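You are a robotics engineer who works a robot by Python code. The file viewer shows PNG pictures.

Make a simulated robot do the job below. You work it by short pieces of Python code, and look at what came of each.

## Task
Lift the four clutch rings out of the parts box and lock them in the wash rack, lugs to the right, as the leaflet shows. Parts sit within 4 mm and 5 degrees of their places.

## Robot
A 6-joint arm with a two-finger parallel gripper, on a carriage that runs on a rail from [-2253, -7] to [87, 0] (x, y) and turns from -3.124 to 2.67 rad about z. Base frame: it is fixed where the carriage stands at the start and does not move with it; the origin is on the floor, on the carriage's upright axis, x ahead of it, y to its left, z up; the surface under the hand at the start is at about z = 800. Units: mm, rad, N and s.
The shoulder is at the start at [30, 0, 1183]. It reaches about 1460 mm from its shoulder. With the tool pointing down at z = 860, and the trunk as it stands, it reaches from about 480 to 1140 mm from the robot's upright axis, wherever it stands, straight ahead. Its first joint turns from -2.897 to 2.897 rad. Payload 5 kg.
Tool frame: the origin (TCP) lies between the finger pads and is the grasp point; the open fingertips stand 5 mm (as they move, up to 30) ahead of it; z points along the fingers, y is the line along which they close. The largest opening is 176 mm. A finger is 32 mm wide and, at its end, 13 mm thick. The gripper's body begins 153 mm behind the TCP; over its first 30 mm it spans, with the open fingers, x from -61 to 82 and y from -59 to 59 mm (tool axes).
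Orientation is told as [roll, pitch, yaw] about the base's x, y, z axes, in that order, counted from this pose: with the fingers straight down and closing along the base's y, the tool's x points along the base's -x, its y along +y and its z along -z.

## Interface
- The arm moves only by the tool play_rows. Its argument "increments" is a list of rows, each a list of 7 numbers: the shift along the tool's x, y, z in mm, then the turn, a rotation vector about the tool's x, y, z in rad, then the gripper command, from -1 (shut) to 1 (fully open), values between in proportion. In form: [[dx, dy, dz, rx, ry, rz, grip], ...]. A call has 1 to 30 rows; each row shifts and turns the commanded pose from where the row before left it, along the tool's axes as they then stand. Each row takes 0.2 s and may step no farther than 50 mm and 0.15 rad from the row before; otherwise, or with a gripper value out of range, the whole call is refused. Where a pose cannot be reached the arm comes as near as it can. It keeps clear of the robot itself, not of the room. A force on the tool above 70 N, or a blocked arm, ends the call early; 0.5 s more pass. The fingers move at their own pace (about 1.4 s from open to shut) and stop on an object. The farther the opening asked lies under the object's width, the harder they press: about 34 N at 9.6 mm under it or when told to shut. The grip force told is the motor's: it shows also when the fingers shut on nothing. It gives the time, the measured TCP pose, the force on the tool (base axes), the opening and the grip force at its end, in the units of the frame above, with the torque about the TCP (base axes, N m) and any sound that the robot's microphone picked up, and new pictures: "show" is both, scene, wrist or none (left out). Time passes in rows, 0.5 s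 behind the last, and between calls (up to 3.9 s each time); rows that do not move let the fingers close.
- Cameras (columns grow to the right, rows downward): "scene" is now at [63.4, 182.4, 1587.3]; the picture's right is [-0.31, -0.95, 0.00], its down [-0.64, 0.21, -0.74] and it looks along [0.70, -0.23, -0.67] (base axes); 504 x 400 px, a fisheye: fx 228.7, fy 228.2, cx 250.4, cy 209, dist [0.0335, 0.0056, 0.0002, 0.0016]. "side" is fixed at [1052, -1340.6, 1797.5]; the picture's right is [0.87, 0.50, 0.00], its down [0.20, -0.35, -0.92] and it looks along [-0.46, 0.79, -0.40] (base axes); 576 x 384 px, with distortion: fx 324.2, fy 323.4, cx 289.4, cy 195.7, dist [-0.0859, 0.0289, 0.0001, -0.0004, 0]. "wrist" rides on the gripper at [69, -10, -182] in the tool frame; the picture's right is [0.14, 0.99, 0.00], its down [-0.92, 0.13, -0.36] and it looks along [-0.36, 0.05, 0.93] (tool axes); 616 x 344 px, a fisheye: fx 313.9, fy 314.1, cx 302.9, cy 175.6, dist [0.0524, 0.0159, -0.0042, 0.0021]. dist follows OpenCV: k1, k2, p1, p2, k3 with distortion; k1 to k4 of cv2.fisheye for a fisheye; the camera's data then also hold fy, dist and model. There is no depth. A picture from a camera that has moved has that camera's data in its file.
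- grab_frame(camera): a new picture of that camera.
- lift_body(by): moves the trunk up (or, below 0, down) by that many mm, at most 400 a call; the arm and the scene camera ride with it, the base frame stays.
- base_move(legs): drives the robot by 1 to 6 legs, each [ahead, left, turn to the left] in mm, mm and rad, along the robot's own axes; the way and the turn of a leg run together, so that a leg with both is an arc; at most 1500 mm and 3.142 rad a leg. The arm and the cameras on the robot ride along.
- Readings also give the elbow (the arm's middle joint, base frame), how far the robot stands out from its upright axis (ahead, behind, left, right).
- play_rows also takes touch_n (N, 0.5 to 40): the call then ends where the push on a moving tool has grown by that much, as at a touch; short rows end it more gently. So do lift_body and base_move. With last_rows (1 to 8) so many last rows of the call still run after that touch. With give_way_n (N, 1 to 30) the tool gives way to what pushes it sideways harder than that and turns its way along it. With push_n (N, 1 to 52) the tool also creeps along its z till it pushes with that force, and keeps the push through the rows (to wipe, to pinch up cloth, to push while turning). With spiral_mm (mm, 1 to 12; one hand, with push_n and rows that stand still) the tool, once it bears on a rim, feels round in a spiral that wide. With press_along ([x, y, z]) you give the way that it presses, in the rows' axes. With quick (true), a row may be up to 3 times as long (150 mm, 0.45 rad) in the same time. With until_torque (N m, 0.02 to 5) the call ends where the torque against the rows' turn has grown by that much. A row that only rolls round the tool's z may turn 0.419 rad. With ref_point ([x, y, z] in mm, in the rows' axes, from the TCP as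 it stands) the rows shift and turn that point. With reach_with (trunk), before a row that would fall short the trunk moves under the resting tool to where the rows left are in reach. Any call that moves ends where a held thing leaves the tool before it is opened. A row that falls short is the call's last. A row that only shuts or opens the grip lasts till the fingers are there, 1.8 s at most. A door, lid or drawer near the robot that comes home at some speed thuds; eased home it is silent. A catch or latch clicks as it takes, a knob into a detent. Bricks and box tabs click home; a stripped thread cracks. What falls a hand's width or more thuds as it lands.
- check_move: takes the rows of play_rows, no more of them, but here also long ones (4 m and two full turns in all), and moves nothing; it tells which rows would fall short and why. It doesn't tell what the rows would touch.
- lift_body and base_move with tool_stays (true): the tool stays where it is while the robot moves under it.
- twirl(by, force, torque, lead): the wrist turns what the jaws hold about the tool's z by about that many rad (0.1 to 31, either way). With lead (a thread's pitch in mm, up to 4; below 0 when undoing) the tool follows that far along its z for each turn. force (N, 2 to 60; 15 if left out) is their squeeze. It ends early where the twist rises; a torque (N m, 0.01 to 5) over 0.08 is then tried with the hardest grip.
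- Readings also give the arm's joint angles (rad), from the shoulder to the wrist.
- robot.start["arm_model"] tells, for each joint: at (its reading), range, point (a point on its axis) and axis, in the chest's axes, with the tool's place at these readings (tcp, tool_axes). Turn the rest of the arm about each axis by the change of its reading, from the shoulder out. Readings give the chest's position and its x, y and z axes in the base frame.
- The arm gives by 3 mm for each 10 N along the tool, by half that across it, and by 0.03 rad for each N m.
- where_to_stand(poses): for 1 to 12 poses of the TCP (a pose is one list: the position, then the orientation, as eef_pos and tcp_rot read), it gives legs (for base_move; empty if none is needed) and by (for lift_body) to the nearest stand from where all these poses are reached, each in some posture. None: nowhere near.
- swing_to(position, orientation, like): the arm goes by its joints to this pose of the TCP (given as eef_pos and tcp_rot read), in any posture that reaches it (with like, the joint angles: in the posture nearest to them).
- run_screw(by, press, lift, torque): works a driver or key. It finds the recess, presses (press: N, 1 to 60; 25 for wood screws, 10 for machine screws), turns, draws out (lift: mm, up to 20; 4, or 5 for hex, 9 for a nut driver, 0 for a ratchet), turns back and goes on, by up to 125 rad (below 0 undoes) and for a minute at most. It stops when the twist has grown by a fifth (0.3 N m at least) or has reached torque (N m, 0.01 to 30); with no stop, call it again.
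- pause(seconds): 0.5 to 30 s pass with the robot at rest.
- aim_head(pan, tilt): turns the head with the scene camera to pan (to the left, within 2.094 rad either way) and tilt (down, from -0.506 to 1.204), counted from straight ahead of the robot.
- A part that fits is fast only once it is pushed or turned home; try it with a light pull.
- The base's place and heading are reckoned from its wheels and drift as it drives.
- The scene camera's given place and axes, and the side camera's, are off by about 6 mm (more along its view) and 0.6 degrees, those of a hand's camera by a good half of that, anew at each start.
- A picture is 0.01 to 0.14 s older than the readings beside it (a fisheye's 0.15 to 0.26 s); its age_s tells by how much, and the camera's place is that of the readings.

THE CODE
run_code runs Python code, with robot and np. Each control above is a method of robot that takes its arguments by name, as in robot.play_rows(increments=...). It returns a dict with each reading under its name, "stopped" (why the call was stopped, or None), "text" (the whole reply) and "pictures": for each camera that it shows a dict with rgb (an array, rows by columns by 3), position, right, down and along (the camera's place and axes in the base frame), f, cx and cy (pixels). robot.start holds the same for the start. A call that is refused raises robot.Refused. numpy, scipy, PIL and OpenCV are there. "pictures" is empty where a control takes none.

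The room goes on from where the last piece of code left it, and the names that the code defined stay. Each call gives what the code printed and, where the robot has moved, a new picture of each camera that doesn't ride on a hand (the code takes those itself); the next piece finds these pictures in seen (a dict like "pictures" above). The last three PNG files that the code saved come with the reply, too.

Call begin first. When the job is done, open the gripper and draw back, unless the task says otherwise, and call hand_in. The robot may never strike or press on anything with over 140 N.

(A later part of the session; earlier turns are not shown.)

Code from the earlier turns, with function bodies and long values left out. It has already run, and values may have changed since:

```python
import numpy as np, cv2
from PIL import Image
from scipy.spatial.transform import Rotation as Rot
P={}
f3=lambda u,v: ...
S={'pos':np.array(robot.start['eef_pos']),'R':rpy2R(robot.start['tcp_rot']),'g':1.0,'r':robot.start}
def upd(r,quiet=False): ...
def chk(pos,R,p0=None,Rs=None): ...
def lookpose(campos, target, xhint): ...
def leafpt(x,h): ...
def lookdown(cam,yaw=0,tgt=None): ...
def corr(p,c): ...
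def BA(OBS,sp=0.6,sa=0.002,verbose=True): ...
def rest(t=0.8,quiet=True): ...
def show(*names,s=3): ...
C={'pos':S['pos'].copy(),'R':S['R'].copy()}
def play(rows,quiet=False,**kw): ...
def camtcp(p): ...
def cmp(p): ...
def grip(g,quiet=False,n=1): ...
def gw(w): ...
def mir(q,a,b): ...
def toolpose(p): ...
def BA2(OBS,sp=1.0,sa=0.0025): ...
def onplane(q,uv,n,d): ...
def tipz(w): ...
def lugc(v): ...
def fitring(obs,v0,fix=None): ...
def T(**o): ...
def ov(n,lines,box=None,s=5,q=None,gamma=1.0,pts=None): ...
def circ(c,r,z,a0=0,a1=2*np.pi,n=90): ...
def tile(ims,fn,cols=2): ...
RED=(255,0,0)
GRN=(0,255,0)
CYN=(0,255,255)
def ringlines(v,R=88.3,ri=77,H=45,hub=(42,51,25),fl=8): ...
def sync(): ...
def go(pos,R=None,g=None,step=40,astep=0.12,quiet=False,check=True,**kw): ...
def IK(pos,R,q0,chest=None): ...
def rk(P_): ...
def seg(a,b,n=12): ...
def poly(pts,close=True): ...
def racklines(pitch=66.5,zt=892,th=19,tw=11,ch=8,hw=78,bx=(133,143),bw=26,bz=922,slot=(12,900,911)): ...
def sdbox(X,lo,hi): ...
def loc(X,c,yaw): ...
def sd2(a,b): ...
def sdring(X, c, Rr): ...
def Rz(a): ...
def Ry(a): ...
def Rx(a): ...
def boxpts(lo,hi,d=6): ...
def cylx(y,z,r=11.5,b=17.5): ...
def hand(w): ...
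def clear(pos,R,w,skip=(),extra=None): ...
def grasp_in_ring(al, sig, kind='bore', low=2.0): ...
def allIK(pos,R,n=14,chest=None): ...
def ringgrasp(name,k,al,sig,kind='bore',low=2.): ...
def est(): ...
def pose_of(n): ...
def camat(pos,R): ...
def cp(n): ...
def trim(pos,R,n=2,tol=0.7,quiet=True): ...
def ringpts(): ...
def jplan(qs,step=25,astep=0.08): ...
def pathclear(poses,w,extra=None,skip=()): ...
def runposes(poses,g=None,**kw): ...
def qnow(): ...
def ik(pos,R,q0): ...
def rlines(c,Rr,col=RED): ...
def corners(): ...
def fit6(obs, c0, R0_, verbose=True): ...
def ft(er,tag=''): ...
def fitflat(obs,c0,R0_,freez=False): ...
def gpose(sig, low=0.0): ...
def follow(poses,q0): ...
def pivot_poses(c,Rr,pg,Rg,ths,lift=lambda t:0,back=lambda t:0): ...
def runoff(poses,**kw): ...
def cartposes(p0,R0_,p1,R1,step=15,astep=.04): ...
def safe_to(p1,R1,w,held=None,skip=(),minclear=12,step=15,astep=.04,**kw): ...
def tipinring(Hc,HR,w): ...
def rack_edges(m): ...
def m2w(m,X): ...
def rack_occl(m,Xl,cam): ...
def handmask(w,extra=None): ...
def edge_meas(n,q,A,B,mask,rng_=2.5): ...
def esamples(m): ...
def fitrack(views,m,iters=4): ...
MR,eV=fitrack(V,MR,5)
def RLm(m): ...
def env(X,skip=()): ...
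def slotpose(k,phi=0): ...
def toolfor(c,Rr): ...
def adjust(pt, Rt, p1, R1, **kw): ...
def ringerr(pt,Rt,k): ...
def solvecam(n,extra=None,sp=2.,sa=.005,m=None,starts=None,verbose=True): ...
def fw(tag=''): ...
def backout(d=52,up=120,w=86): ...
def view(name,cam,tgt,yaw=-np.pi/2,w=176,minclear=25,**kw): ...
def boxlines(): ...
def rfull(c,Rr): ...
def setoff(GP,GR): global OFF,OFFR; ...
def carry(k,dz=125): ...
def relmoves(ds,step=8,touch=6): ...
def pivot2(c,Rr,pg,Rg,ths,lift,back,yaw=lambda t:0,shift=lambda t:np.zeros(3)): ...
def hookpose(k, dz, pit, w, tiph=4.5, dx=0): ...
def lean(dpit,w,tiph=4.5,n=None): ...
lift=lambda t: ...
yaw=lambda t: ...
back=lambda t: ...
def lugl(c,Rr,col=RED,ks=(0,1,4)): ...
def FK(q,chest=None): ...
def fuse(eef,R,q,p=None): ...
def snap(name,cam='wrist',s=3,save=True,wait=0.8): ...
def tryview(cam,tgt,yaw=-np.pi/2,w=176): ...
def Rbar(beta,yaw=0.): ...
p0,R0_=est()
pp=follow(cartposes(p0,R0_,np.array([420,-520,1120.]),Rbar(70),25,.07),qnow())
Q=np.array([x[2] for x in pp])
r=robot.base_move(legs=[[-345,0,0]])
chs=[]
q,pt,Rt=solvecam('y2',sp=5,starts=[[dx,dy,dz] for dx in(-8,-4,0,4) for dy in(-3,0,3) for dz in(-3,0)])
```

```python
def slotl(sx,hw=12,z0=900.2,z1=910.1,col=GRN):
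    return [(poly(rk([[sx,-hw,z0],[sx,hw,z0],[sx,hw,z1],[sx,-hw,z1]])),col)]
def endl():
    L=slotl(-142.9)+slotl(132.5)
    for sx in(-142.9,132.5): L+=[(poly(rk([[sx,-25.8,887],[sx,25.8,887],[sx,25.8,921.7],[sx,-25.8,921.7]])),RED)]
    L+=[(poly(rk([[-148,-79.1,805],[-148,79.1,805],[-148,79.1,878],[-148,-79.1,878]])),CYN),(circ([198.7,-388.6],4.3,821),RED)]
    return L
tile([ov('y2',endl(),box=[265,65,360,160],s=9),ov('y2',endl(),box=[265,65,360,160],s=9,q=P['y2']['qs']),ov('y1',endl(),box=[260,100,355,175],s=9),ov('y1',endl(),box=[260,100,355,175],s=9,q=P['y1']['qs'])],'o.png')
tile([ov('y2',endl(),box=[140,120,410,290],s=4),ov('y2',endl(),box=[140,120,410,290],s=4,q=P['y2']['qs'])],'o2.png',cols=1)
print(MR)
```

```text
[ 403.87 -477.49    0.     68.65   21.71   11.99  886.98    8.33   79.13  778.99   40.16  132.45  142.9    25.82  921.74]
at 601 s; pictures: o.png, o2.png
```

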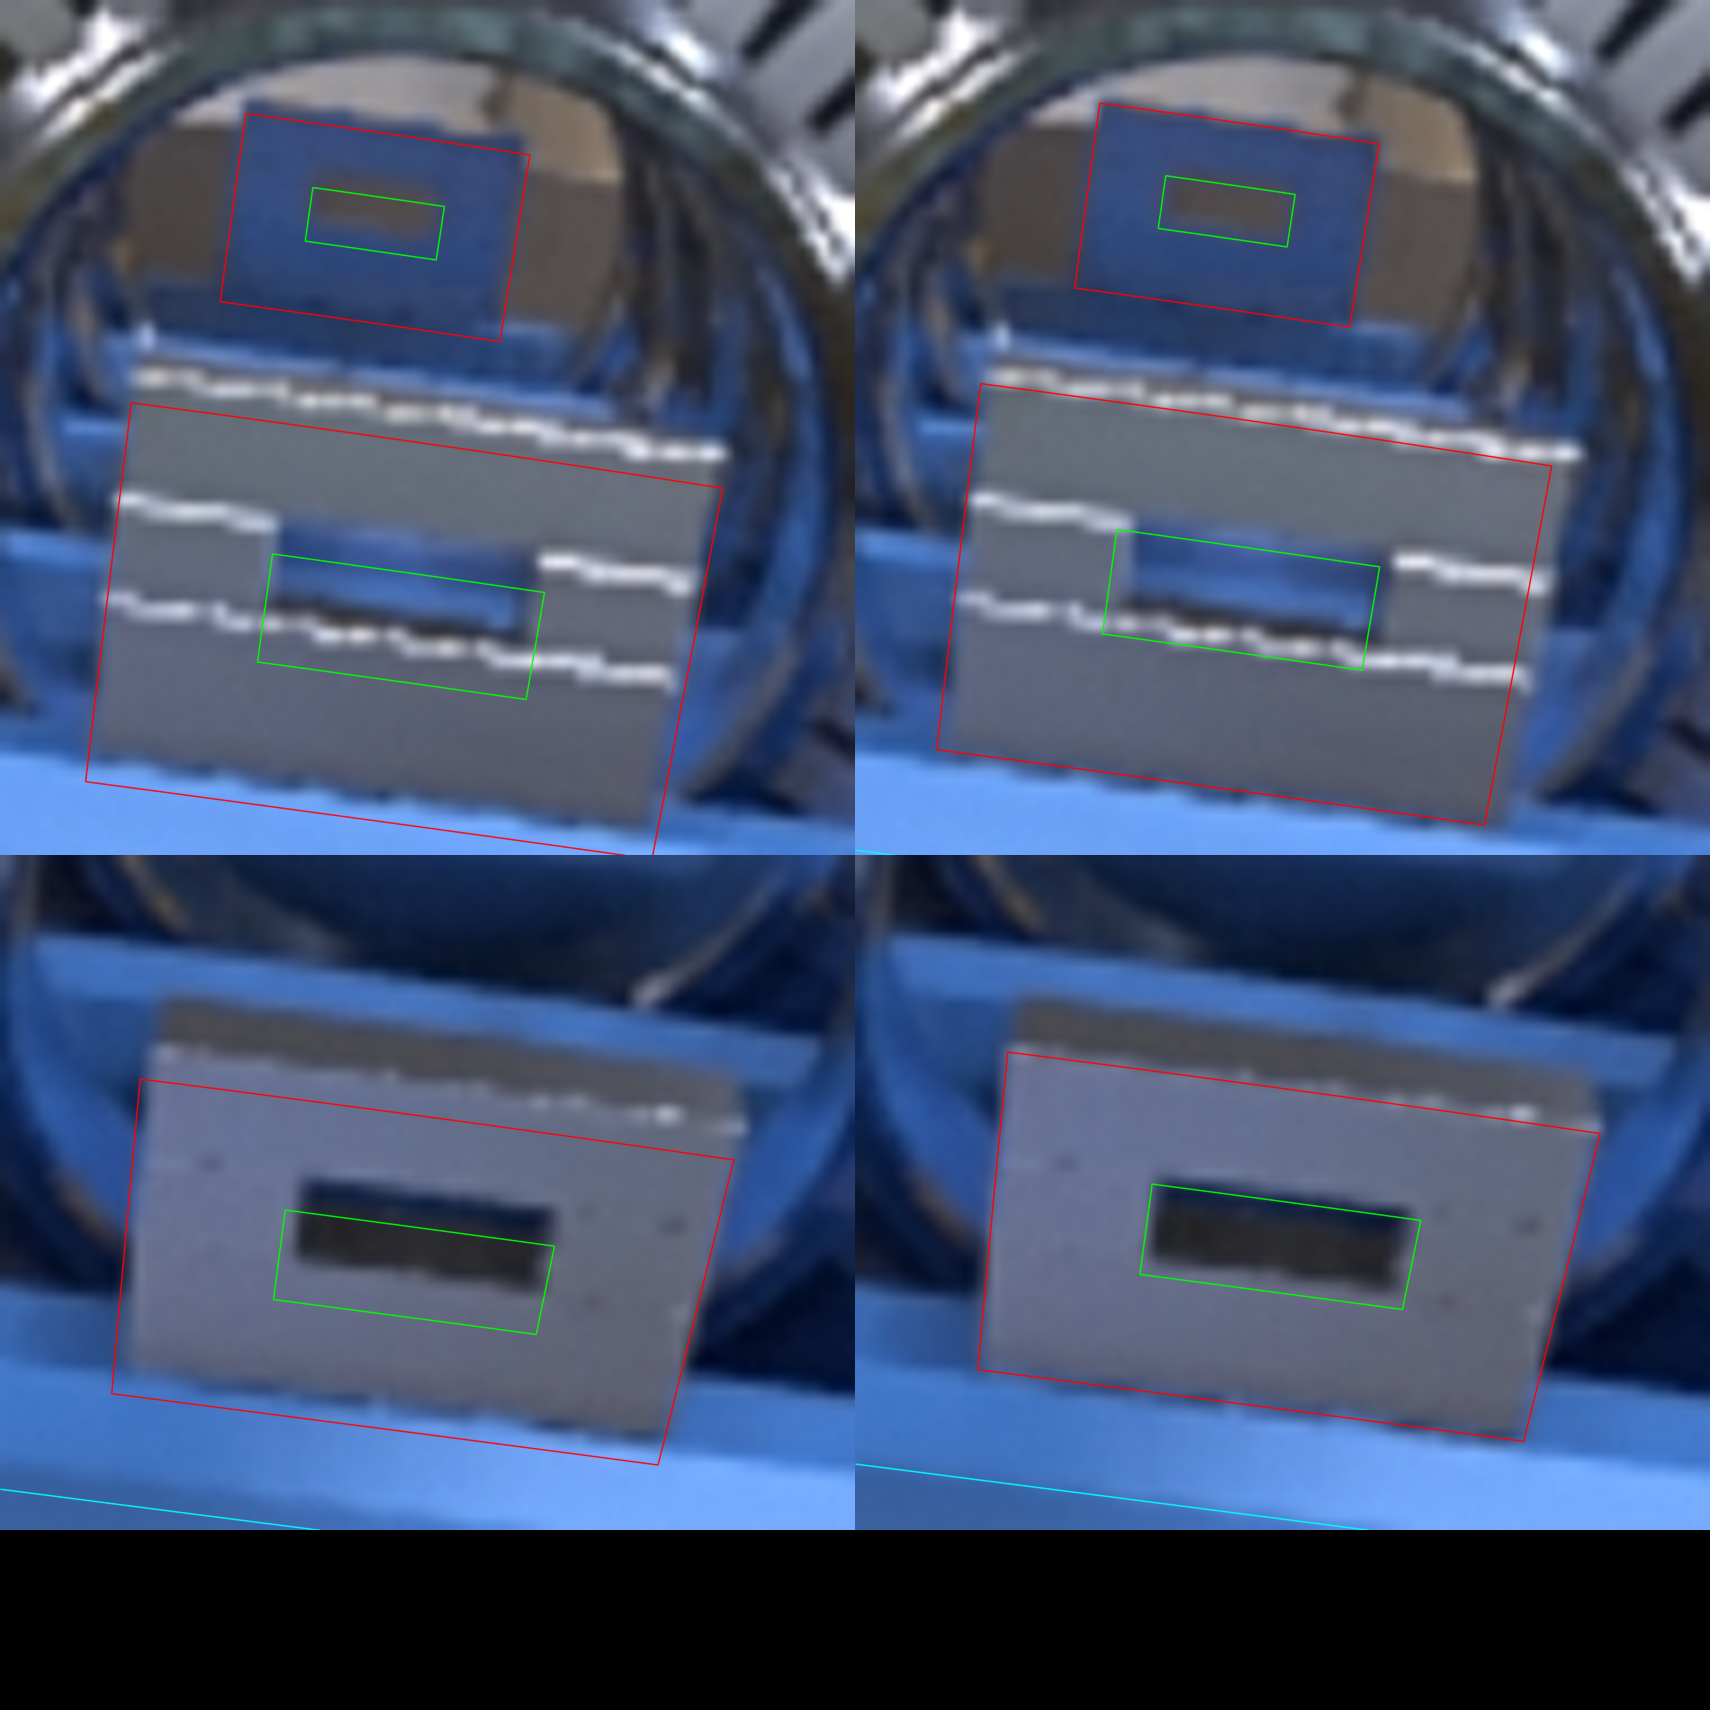

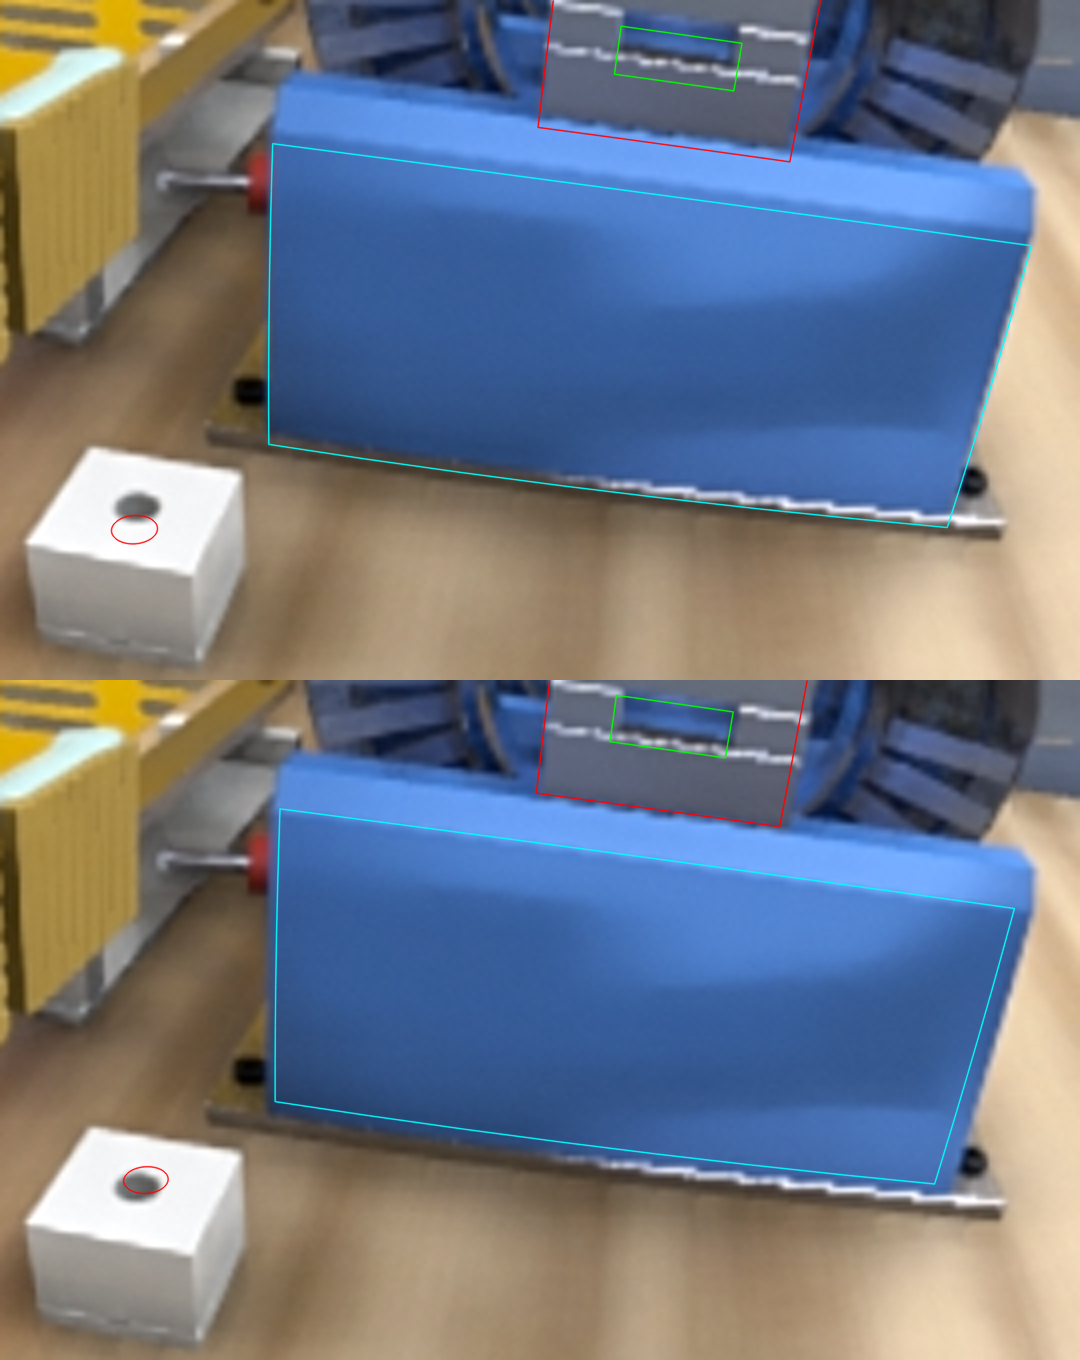

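```python
BAR=dict(c=np.array([254.3,-308.7,818.4]),R=Rz(0.006),on=True)
_env1=env
def env(X,skip=()):
    D=_env1(X,skip); D.pop('bar',None)
    D['holder']=sdbox(X,[182,-405,795],[215,-372,821.5])
    D['bstand']=np.min([sdbox(X,[287,-339,795],[517,-278,805]),sdbox(X,[291,-339,795],[304,-278,814.5]),sdbox(X,[500,-339,795],[513,-277,814.5])],0)
    if BAR['on']:
        Y=(X-BAR['c'])@BAR['R']; D['bar']=np.minimum(sdbox(Y,[0,-11,-4],[329,11,4]),sdbox(Y,[-55,-16,-9.5],[0,16,9.5]))
    if PIN['on']:
        a,b=PIN['head'],PIN['tip']; u=(b-a)/np.linalg.norm(b-a); s=(X-a)@u; rr=np.linalg.norm(X-a-s[:,None]*u,axis=1)
        D['pin']=np.minimum(sd2(rr-9,np.abs(s)-9),sd2(rr-3.5,np.abs(s-20)-20))
    return {k:v for k,v in D.items() if k not in skip}
PIN=dict(head=np.array([389.4,-363.9,808.5]),tip=np.array([381.2,-325.5,808]),on=True)
def barl(c,R,col=RED):
    L=[poly([[0,-11,4],[315.5,-11,4],[328,-5.5,2],[328,5.5,2],[315.5,11,4],[0,11,4]]),circ([304.4,0],4.3,4),seg([315.5,-11,4],[315.5,11,4]),seg([292,-11,4],[292,11,4]),poly([[-55,-15,9],[0,-15,9],[0,15,9],[-55,15,9]])]
    return [(X@R.T+c,col) for X in L]
TC2=np.array([-1.5,.5,-2.5])
Rb=Rbar(70,0.006); xc=358
tipc=np.array([xc+5.5,-308.7+0.006*(xc-254),823.5]); pb=tipc-Rb[:,2]*tipz(22)
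print(pb,clear(pb,Rb,44),clear(pb,Rb,22,skip=('bar',)))
S['g']=gw(44)
safe_to(np.array([185,-470,960.]),Rbar(72),176,step=25,astep=.06)
safe_to(np.array([200,-330,960.]),Rb,50,step=25,astep=.06)
safe_to(pb+[0,0,45],Rb,44,step=20); trim(pb+[0,0,45]-TC2,Rb); snap('y3',wait=.5)
Image.fromarray(ov('y3',barl(BAR['c'],BAR['R']),box=[230,20,400,344],s=5)).save('o.png')
```

```text
[ 336.24 -308.24  833.42] [(3.1, 'f:bstand'), (9.1, 'f:table'), (11.0, 'f:bar'), (12.5, 'b:holder')] [(3.5, 'f:bstand'), (9.5, 'f:table'), (12.5, 'b:holder'), (18.4, 'f:pin')]
 path n 8 min clear ((51.8, 'f:rack'), 0) tcp lo [ 185.   -475.79  898.16] hi [ 203. -470.  960.]
t 602.8 pos [184.5, -468.8, 960.8] rot [-0.013, 1.26, 3.122] F [0.7, -0.2, 0.7] T [0.0, 0.01, 0.0] open 43.9 gf 0.0 stop None
    {'joint angles': [0.827, 0.944, 0.0, 2.122, 2.302, 1.21, 0.063], "joints allow a turn about the tool's z of": [2.793, -2.967]}
 path n 9 min clear ((47.7, 'f:rack'), 8) tcp lo [ 186.76 -458.54  960.  ] hi [ 200.   -330.    961.32]
t 605.1 pos [198.6, -332.8, 959.3] rot [-0.01, 1.218, 3.133] F [0.9, 0.1, 0.5] T [0.03, 0.12, 0.09] open 43.9 gf 0.0 stop None
    {'joint angles': [0.639, 0.911, 0.0, 2.293, 2.513, 1.269, -0.037], "joints allow a turn about the tool's z of": [2.967, -2.967]}
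 path n 12 min clear ((24.1, 'f:S4'), 6) tcp lo [ 206.44 -330.74  878.42] hi [ 336.24 -308.24  955.63]
t 608.0 pos [333.9, -310.9, 875.8] rot [-0.001, 1.22, -3.131] F [0.1, 0.1, -0.2] T [-0.01, 0.0, 0.04] open 43.9 gf 0.0 stop None
    {'joint angles': [0.492, 1.065, 0.0, 2.021, 2.627, 1.171, 0.03], "joints allow a turn about the tool's z of": [2.967, -2.967]}
  trim err [-0.3   0.49 -1.43] [-0.46  2.83 -1.1 ]
at 611 s; pictures: scene, side, y3.png, o.png
```

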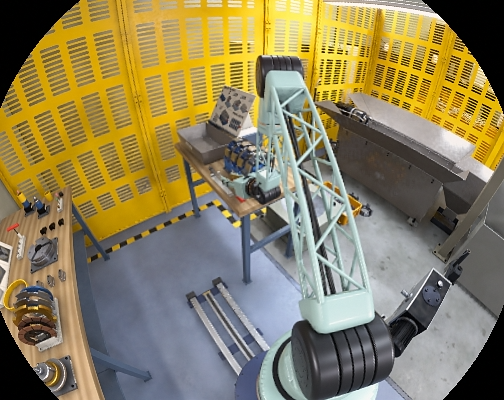

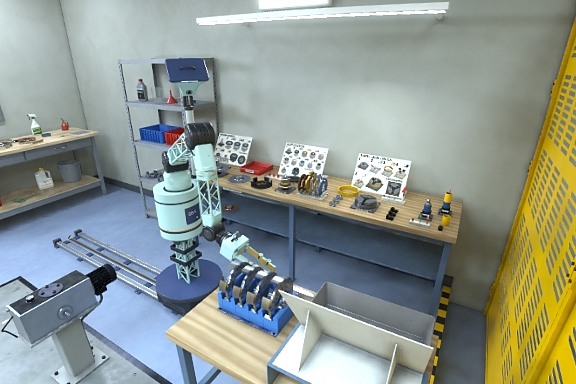

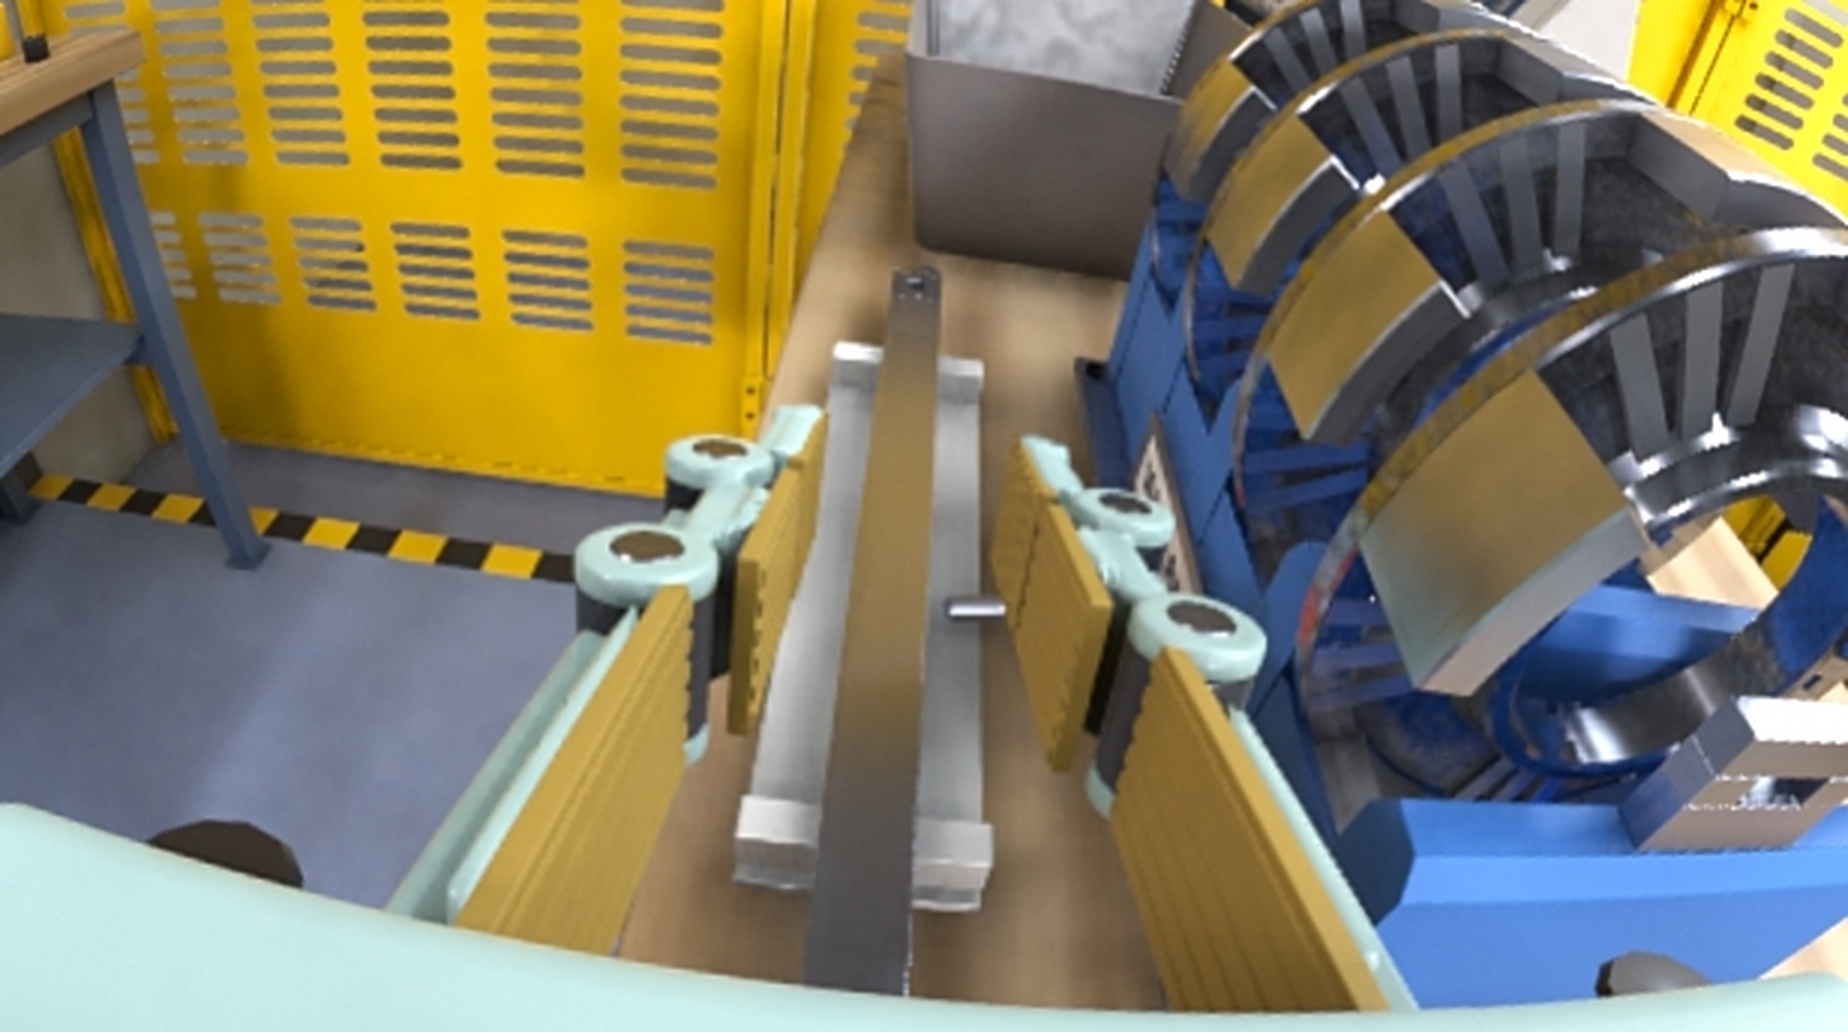

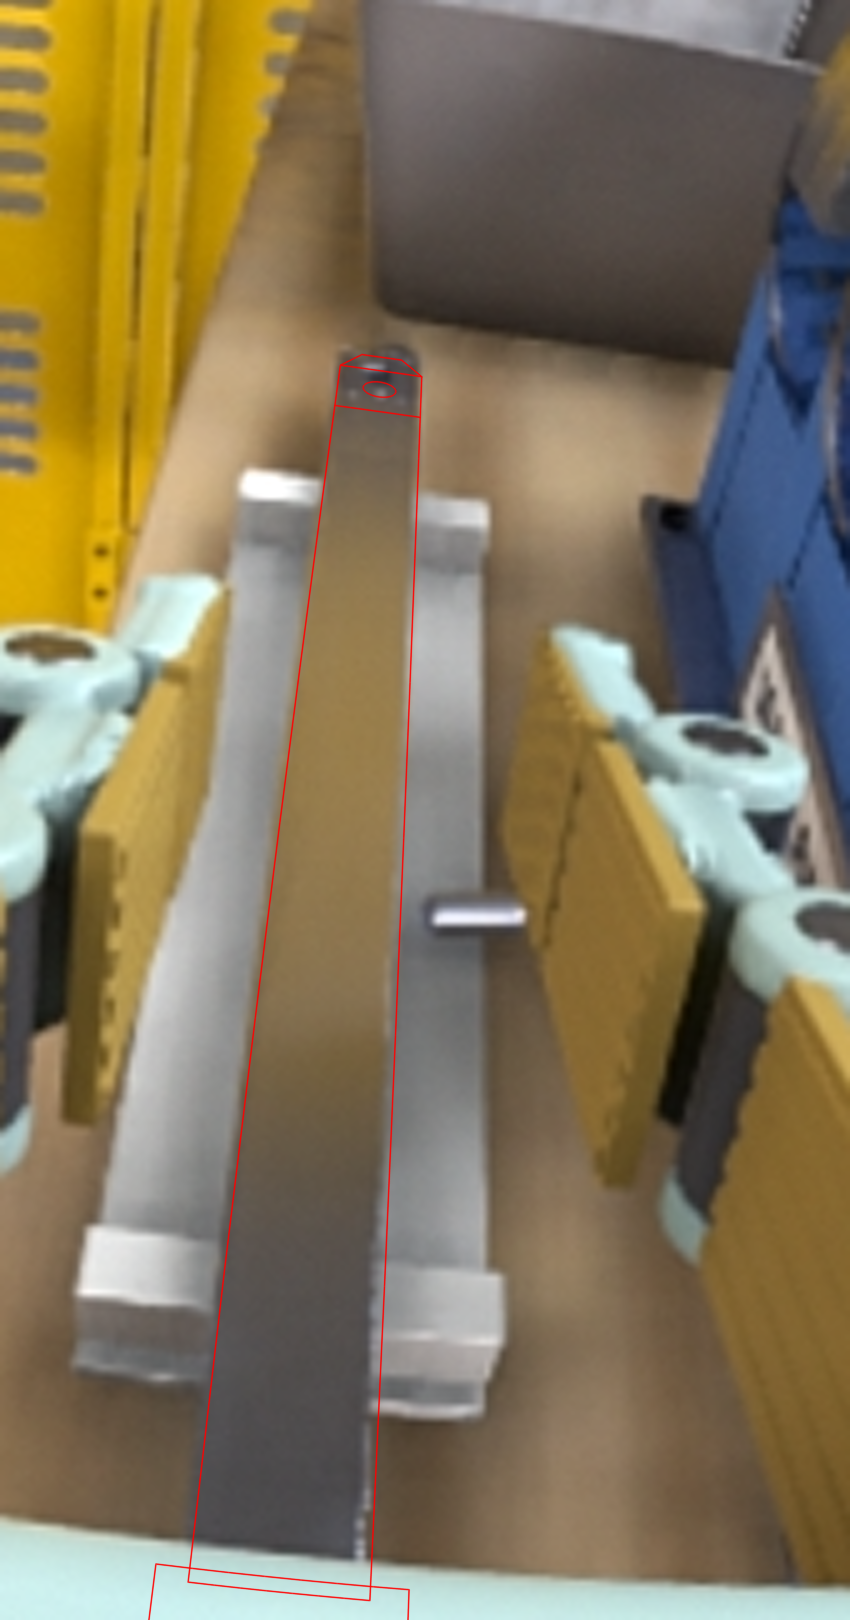

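```python
relmoves([np.array([0,0,-25.]),np.array([0,0,-36.]),np.array([0,0,-44.])],step=5,touch=5); rest(.8); fw()
p_,R_=est(); print(p_+TC2-pb, Rot.from_matrix(R_@Rb.T).as_rotvec()*1e3)
snap('y4',wait=0)
Image.fromarray(ov('y4',barl(BAR['c'],BAR['R']),box=[230,0,400,344],s=5)).save('o.png')
```

```text
pos [ 337.02 -309.71  855.38] F [-0.4, -0.1, 0.5] T [0.0, 0.04, -0.02] open 43.9 
 pos [ 337.15 -307.95  843.69] F [-0.8, -0.4, 0.2] T [-0.02, 0.0, 0.02] open 43.9 
 pos [ 338.83 -306.6   835.52] F [0.6, -0.4, -0.1] T [-0.01, -0.01, -0.03] open 43.9 
 pos [ 338.72 -306.56  835.46] F [0.15, 0.05, 0.28] T [0.04, -0.02, -0.02] open 43.9 
[ 0.98  2.18 -0.46] [-1.29  2.02 -1.64]
at 616 s; pictures: scene, side, y4.png, o.png
```

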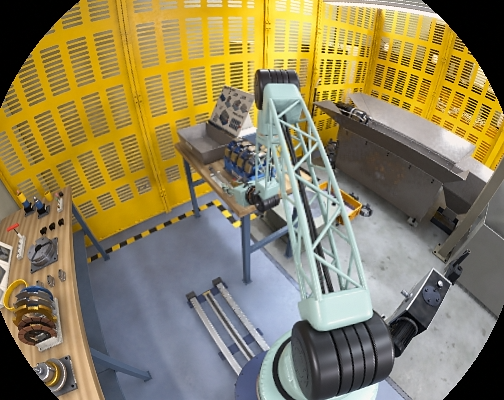

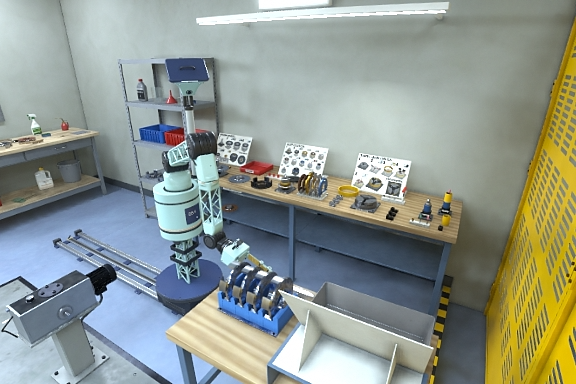

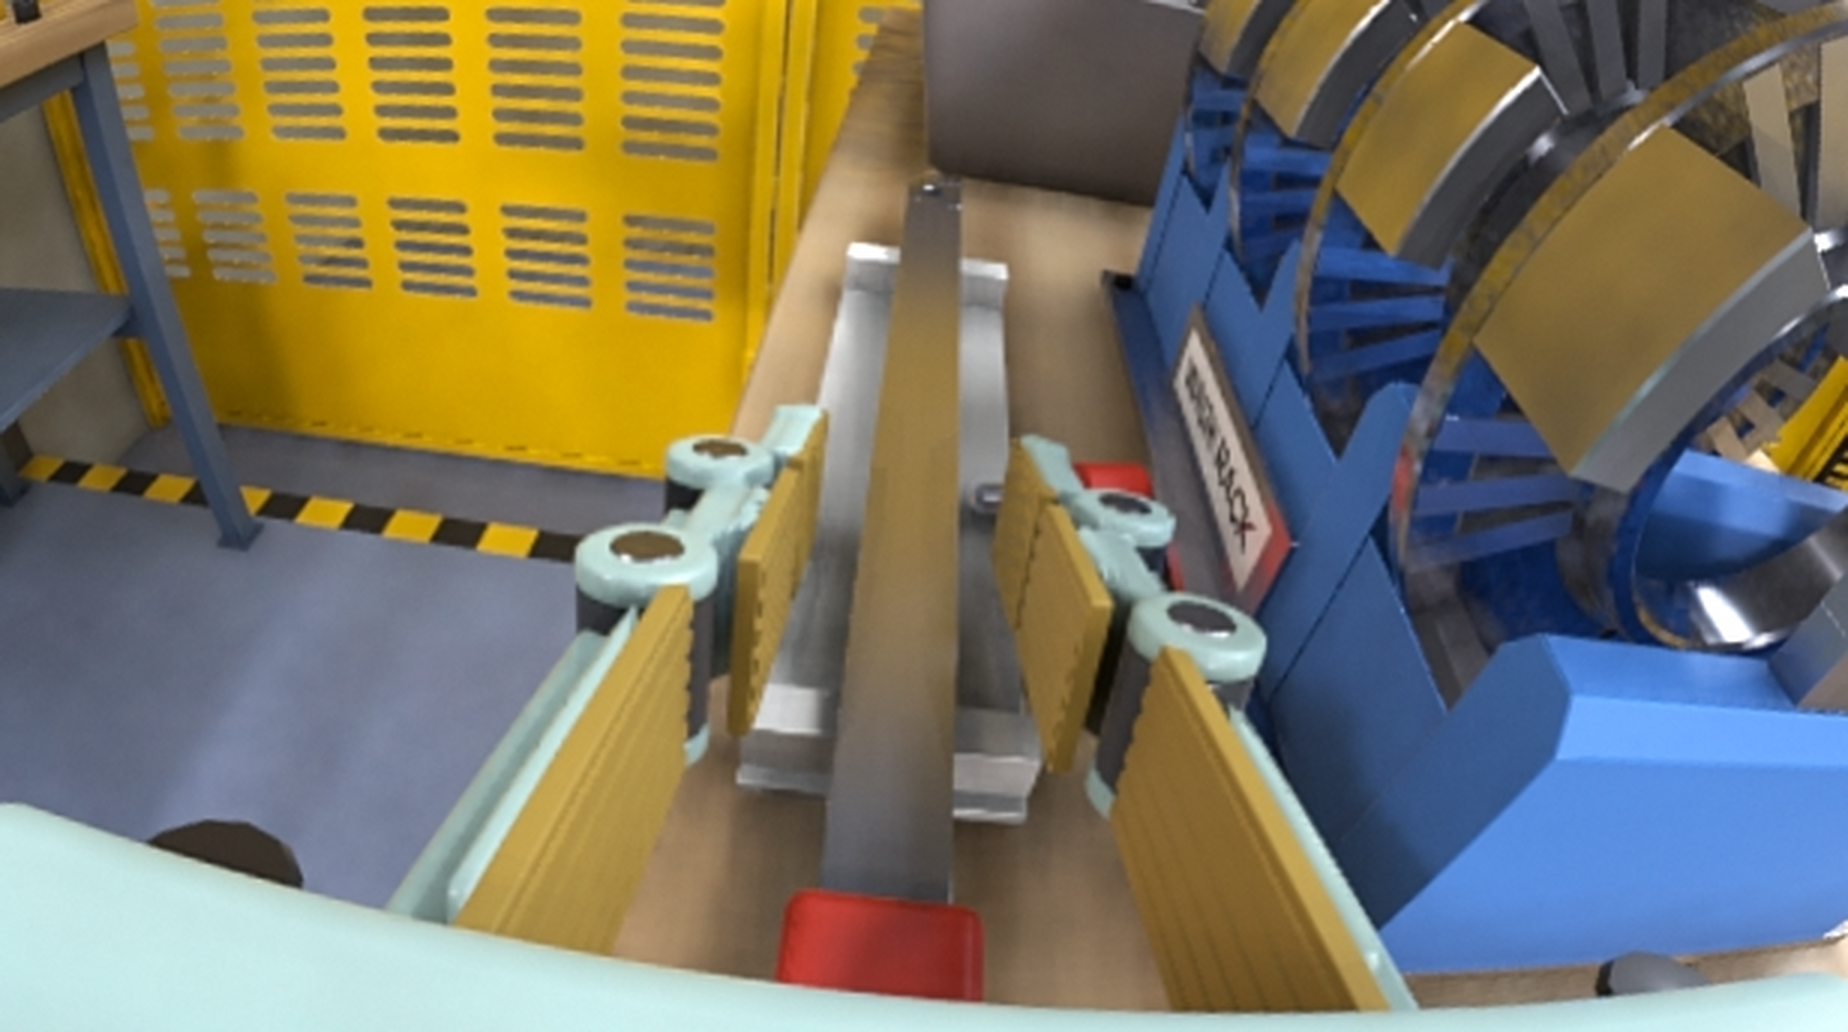

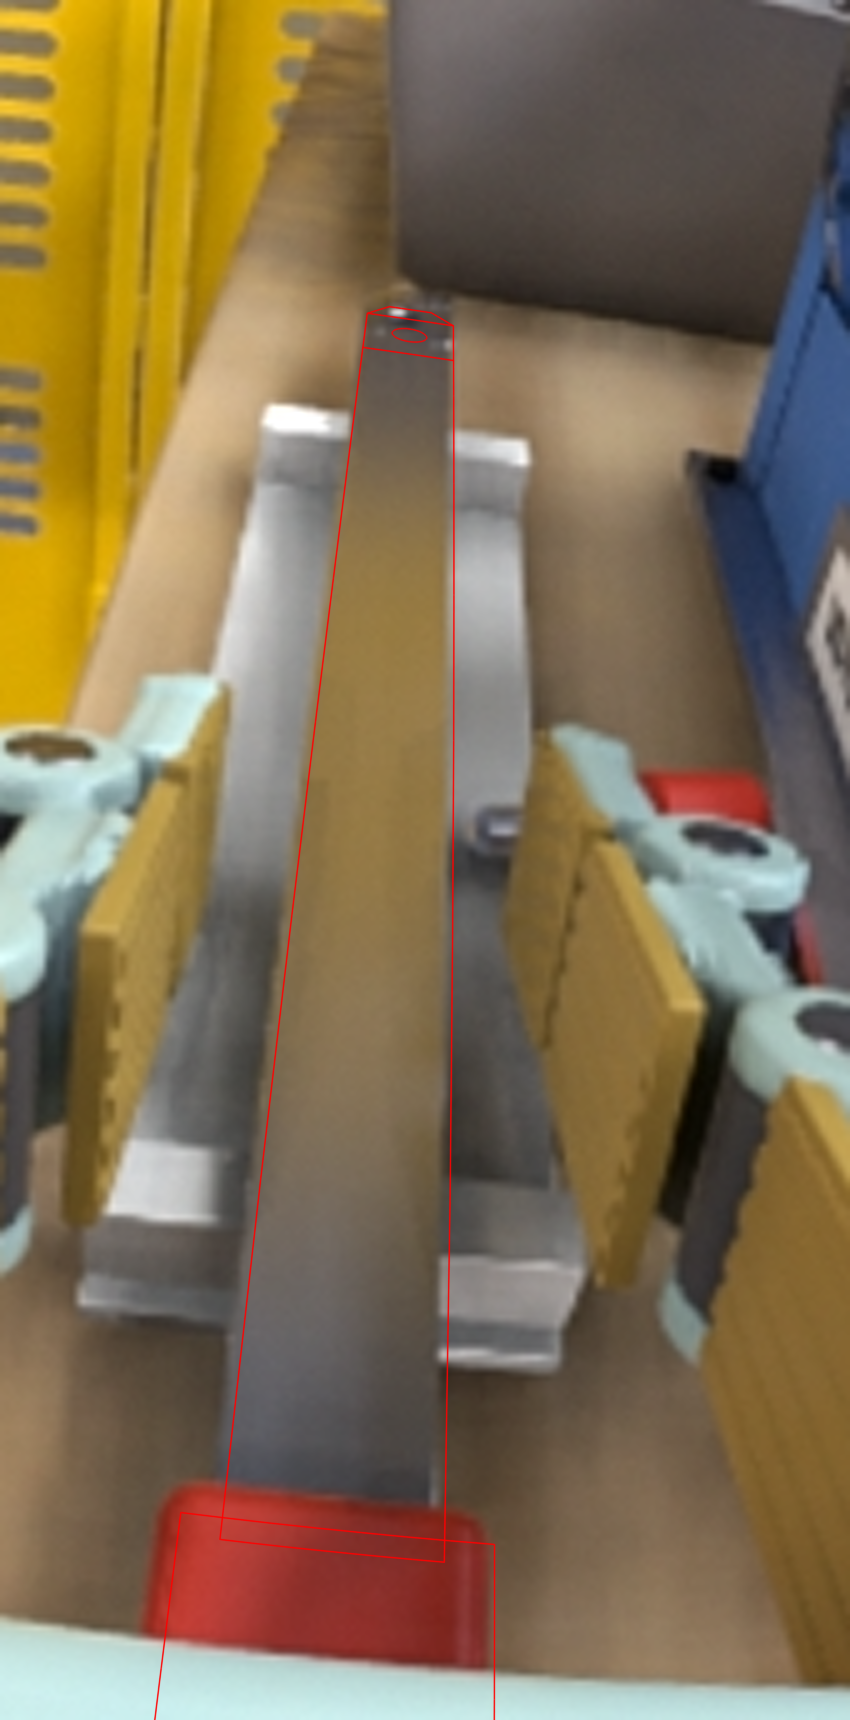

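```python
go(C['pos']+[0,-.8,0],quiet=True,check=False)
for w in(34,28,24,20): play([[0,0,.1,0,0,0,gw(w)],[0,0,-.1,0,0,0,gw(w)]],quiet=True)
rest(.5); fw(); grip(-1); rest(.8); fw(); snap('y5',wait=0,save=False); pG,RG=est()
def meanT(n=5):
    F=[];Tq=[]
    for i in range(n): rest(.5); F.append(S['r']['mean force']); Tq.append(S['r']['ft_torque'])
    return np.mean(F,0),np.mean(Tq,0)
go(C['pos']+[0,0,10],step=2,quiet=True); F,Tq=meanT(); print(F,Tq,est()[0]-pG,Rot.from_matrix(est()[1]@RG.T).as_rotvec()*1e3); snap('y6',wait=0)
tile([ov('y5',[],box=[270,30,350,344],s=5),ov('y6',[],box=[270,30,350,344],s=5)],'o.png')
```

```text
pos [ 337.45 -309.03  835.05] F [-0.34, 0.2, -0.02] T [-0.02, -0.01, 0.0] open 21.9 
t 620.4 pos [336.5, -309.4, 833.4] rot [0.0, 1.219, -3.141] F [0.2, -1.4, 0.4] T [0.0, 0.15, 0.01] open 21.9 gf 32.1 stop None
    {'mean force': [-0.16, 0.22, -0.02], 'joint angles': [0.487, 1.131, 0.0, 1.991, 2.649, 1.203, 0.009], "joints allow a turn about the tool's z of": [2.967, -2.967]}
 pos [ 337.45 -309.03  835.05] F [0.27, 0.33, 0.14] T [0.01, 0.12, -0.01] open 21.9 
[-0.09  0.03 -4.73] [0.   0.03 0.01] [ 0.35  0.92 10.1 ] [0.5  2.41 1.12]
at 625 s; pictures: scene, side, y6.png, o.png
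```

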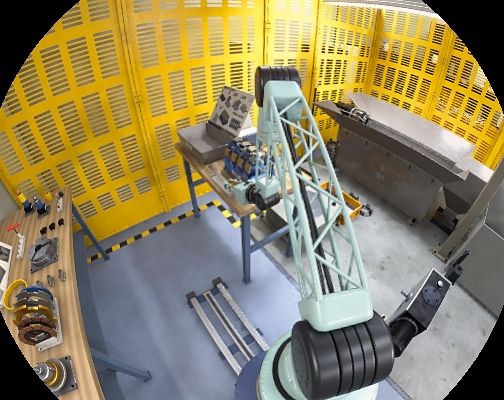

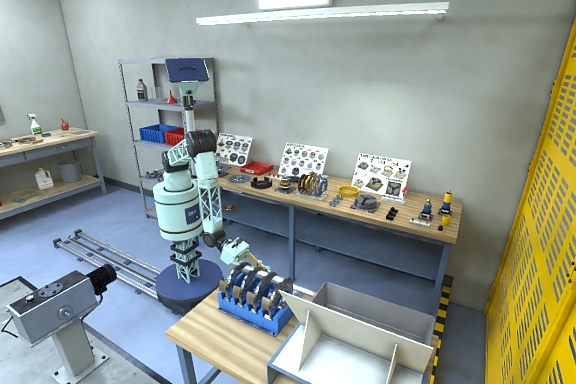

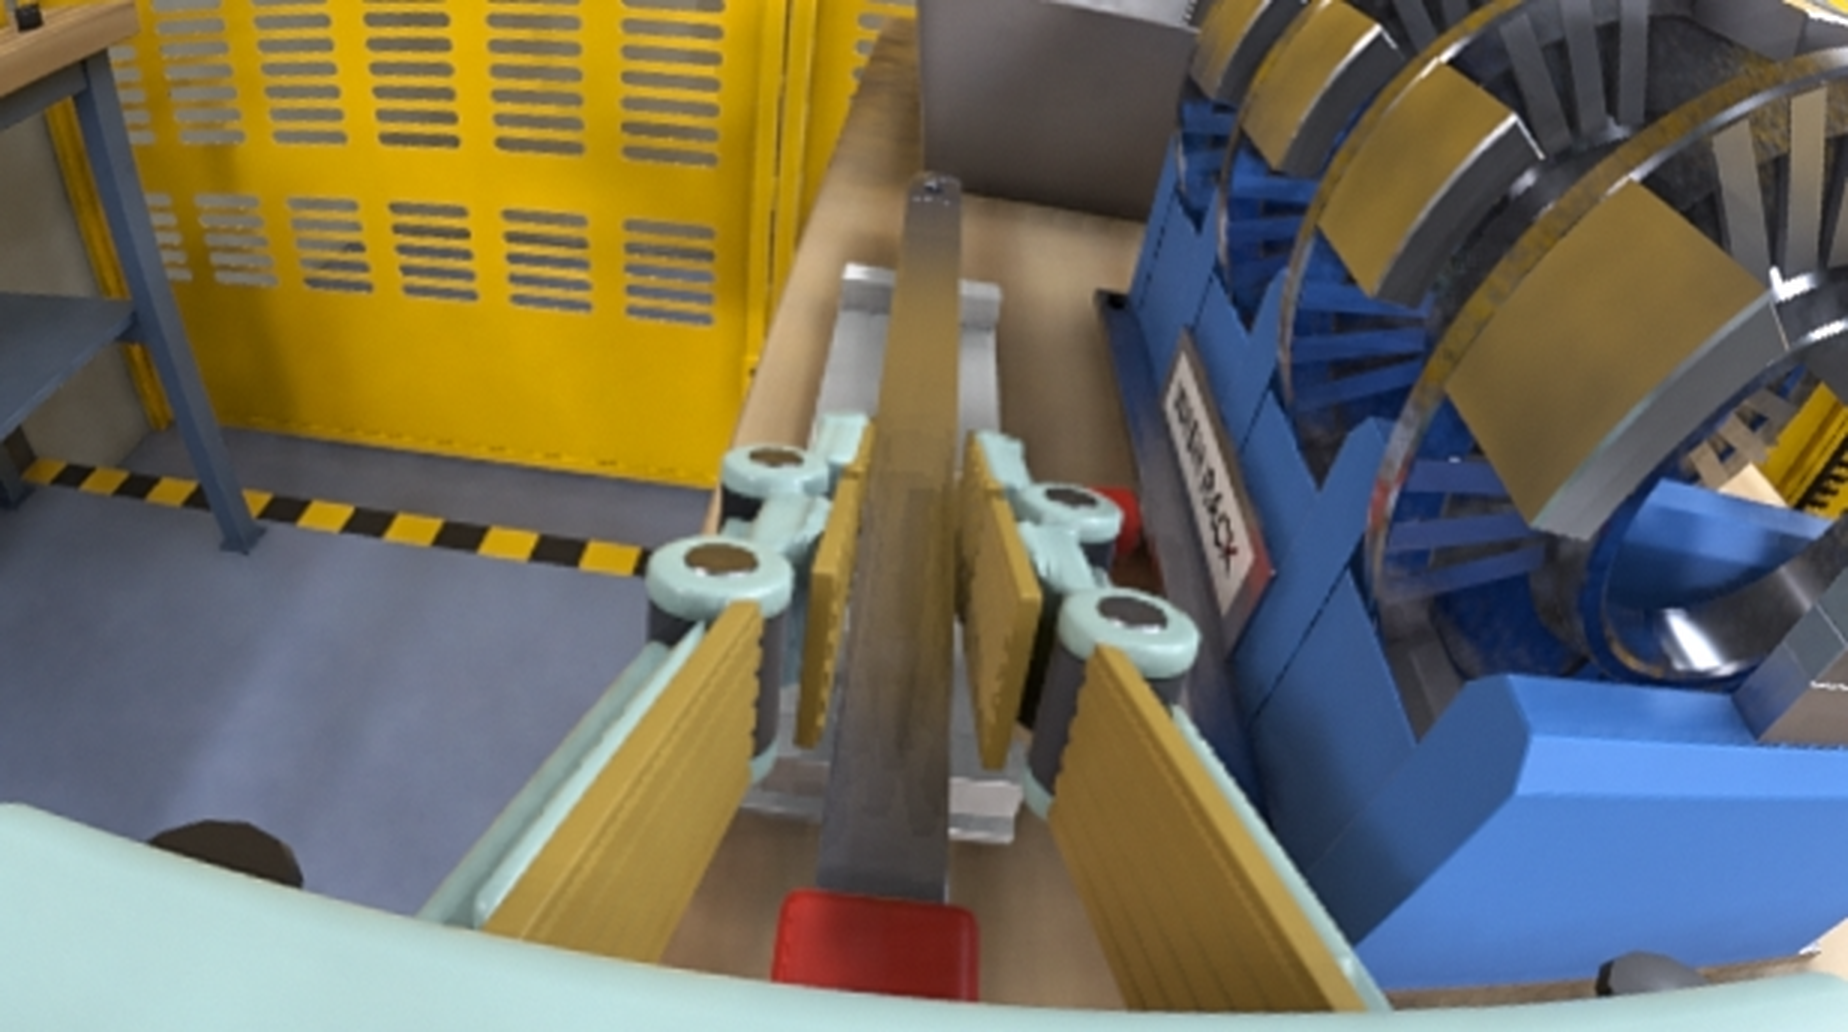

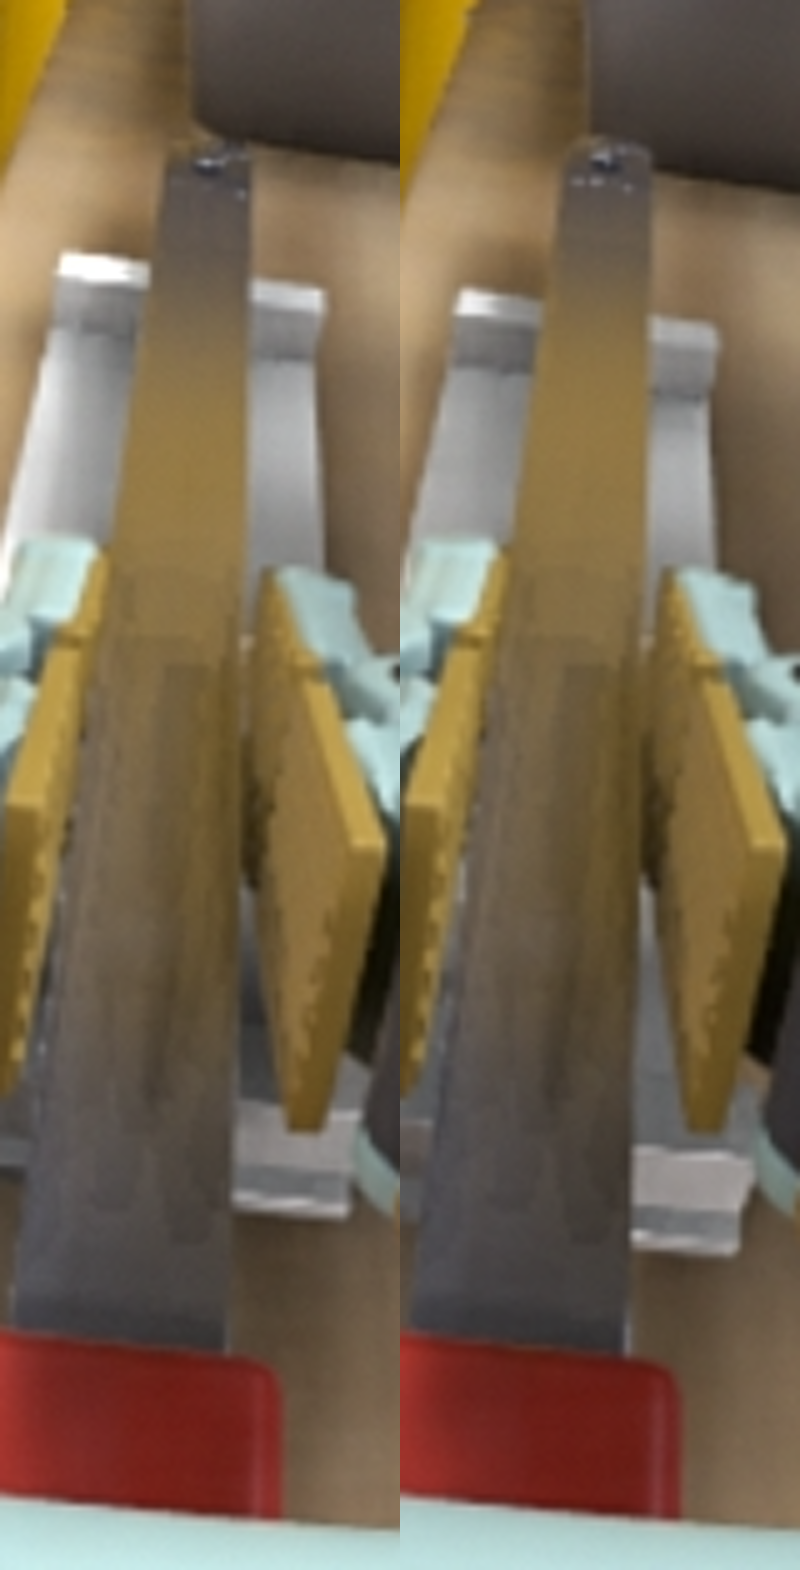

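```python
for i in range(8):
    go(C['pos']+[0,0,-2 if i<4 else -1],step=2,quiet=True,check=False); rest(.5); fw()
    if S['r']['mean force'][2]>-1.0: break
for w in(20,24,30,44): play([[0,0,.1,0,0,0,gw(w)],[0,0,-.1,0,0,0,gw(w)]],quiet=True)
rest(.6); fw()
relmoves([np.array([0,0,15.]),np.array([0,0,35.])],step=6,touch=5)
Rh=Rbar(86,0.006); tiph=np.array([250.5,-308.7,820.0]); ph=tiph-Rh[:,2]*tipz(32)
print(ph,clear(ph,Rh,52),clear(ph,Rh,32,skip=('bar',)))
p0,R0_=est()
for pw,Rw in((np.array([230,-308.9,872.]),Rbar(72,.006)),(ph+[0,0,40],Rh)):
    pp=follow(cartposes(p0,R0_,pw,Rw,15,.04),qnow()); pathclear(pp,52); print(pp[-1][2].round(2)); p0,R0_=pw,Rw
```

```text
pos [ 336.92 -308.96  844.11] F [-0.44, -0.18, -4.5] T [-0.01, 0.02, 0.0] open 21.9 
 pos [ 336.4  -309.19  841.55] F [0.21, -0.32, -4.59] T [0.02, 0.04, 0.0] open 21.9 
 pos [ 337.77 -307.86  840.1 ] F [0.13, 0.23, -4.37] T [-0.01, 0.02, 0.01] open 21.9 
 pos [ 337.83 -307.76  838.23] F [-0.11, -0.15, -4.55] T [0.0, 0.03, -0.02] open 21.9 
 pos [ 338.34 -308.14  836.85] F [0.1, 0.24, -4.69] T [-0.04, 0.01, -0.01] open 21.9 
 pos [ 338.34 -308.14  836.85] F [-0.21, -0.34, -4.78] T [-0.01, 0.02, -0.01] open 21.9 
 pos [ 338.19 -308.21  835.37] F [-0.14, 0.01, -4.22] T [-0.01, 0.07, 0.01] open 21.9 
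 pos [ 337.84 -308.04  834.69] F [0.6, 0.93, -1.04] T [-0.02, 0.18, -0.03] open 21.9 
 pos [ 337.52 -308.78  833.9 ] F [-0.35, 0.17, -0.29] T [0.01, 0.01, 0.01] open 44.4 
 pos [ 337.96 -309.38  848.82] F [0.3, 0.4, 0.3] T [-0.01, -0.01, 0.0] open 44.4 
 pos [ 338.72 -309.96  869.01] F [0.1, 0.5, 0.3] T [-0.01, -0.02, 0.0] open 44.4 
[ 220.96 -308.88  822.07] [(5.0, 'f:table'), (9.0, 'f:holder'), (10.0, 'f:bar'), (36.8, 'f:rack')] [(5.0, 'f:table'), (19.0, 'f:holder'), (37.3, 'f:bstand'), (46.6, 'f:rack')]
 path n 11 min clear ((22.0, 'f:bar'), 10) tcp lo [ 230.   -309.9   869.18] hi [ 332.68 -308.9   872.  ]
[ 0.58  1.09  0.    2.22  2.58  1.39 -0.09]
 path n 10 min clear ((19.0, 'f:bar'), 9) tcp lo [ 220.96 -308.9   862.07] hi [ 229.44 -308.88  871.38]
[ 0.61  1.24  0.    2.17  2.52  1.73 -0.16]
at 639 s; pictures: scene, side
```

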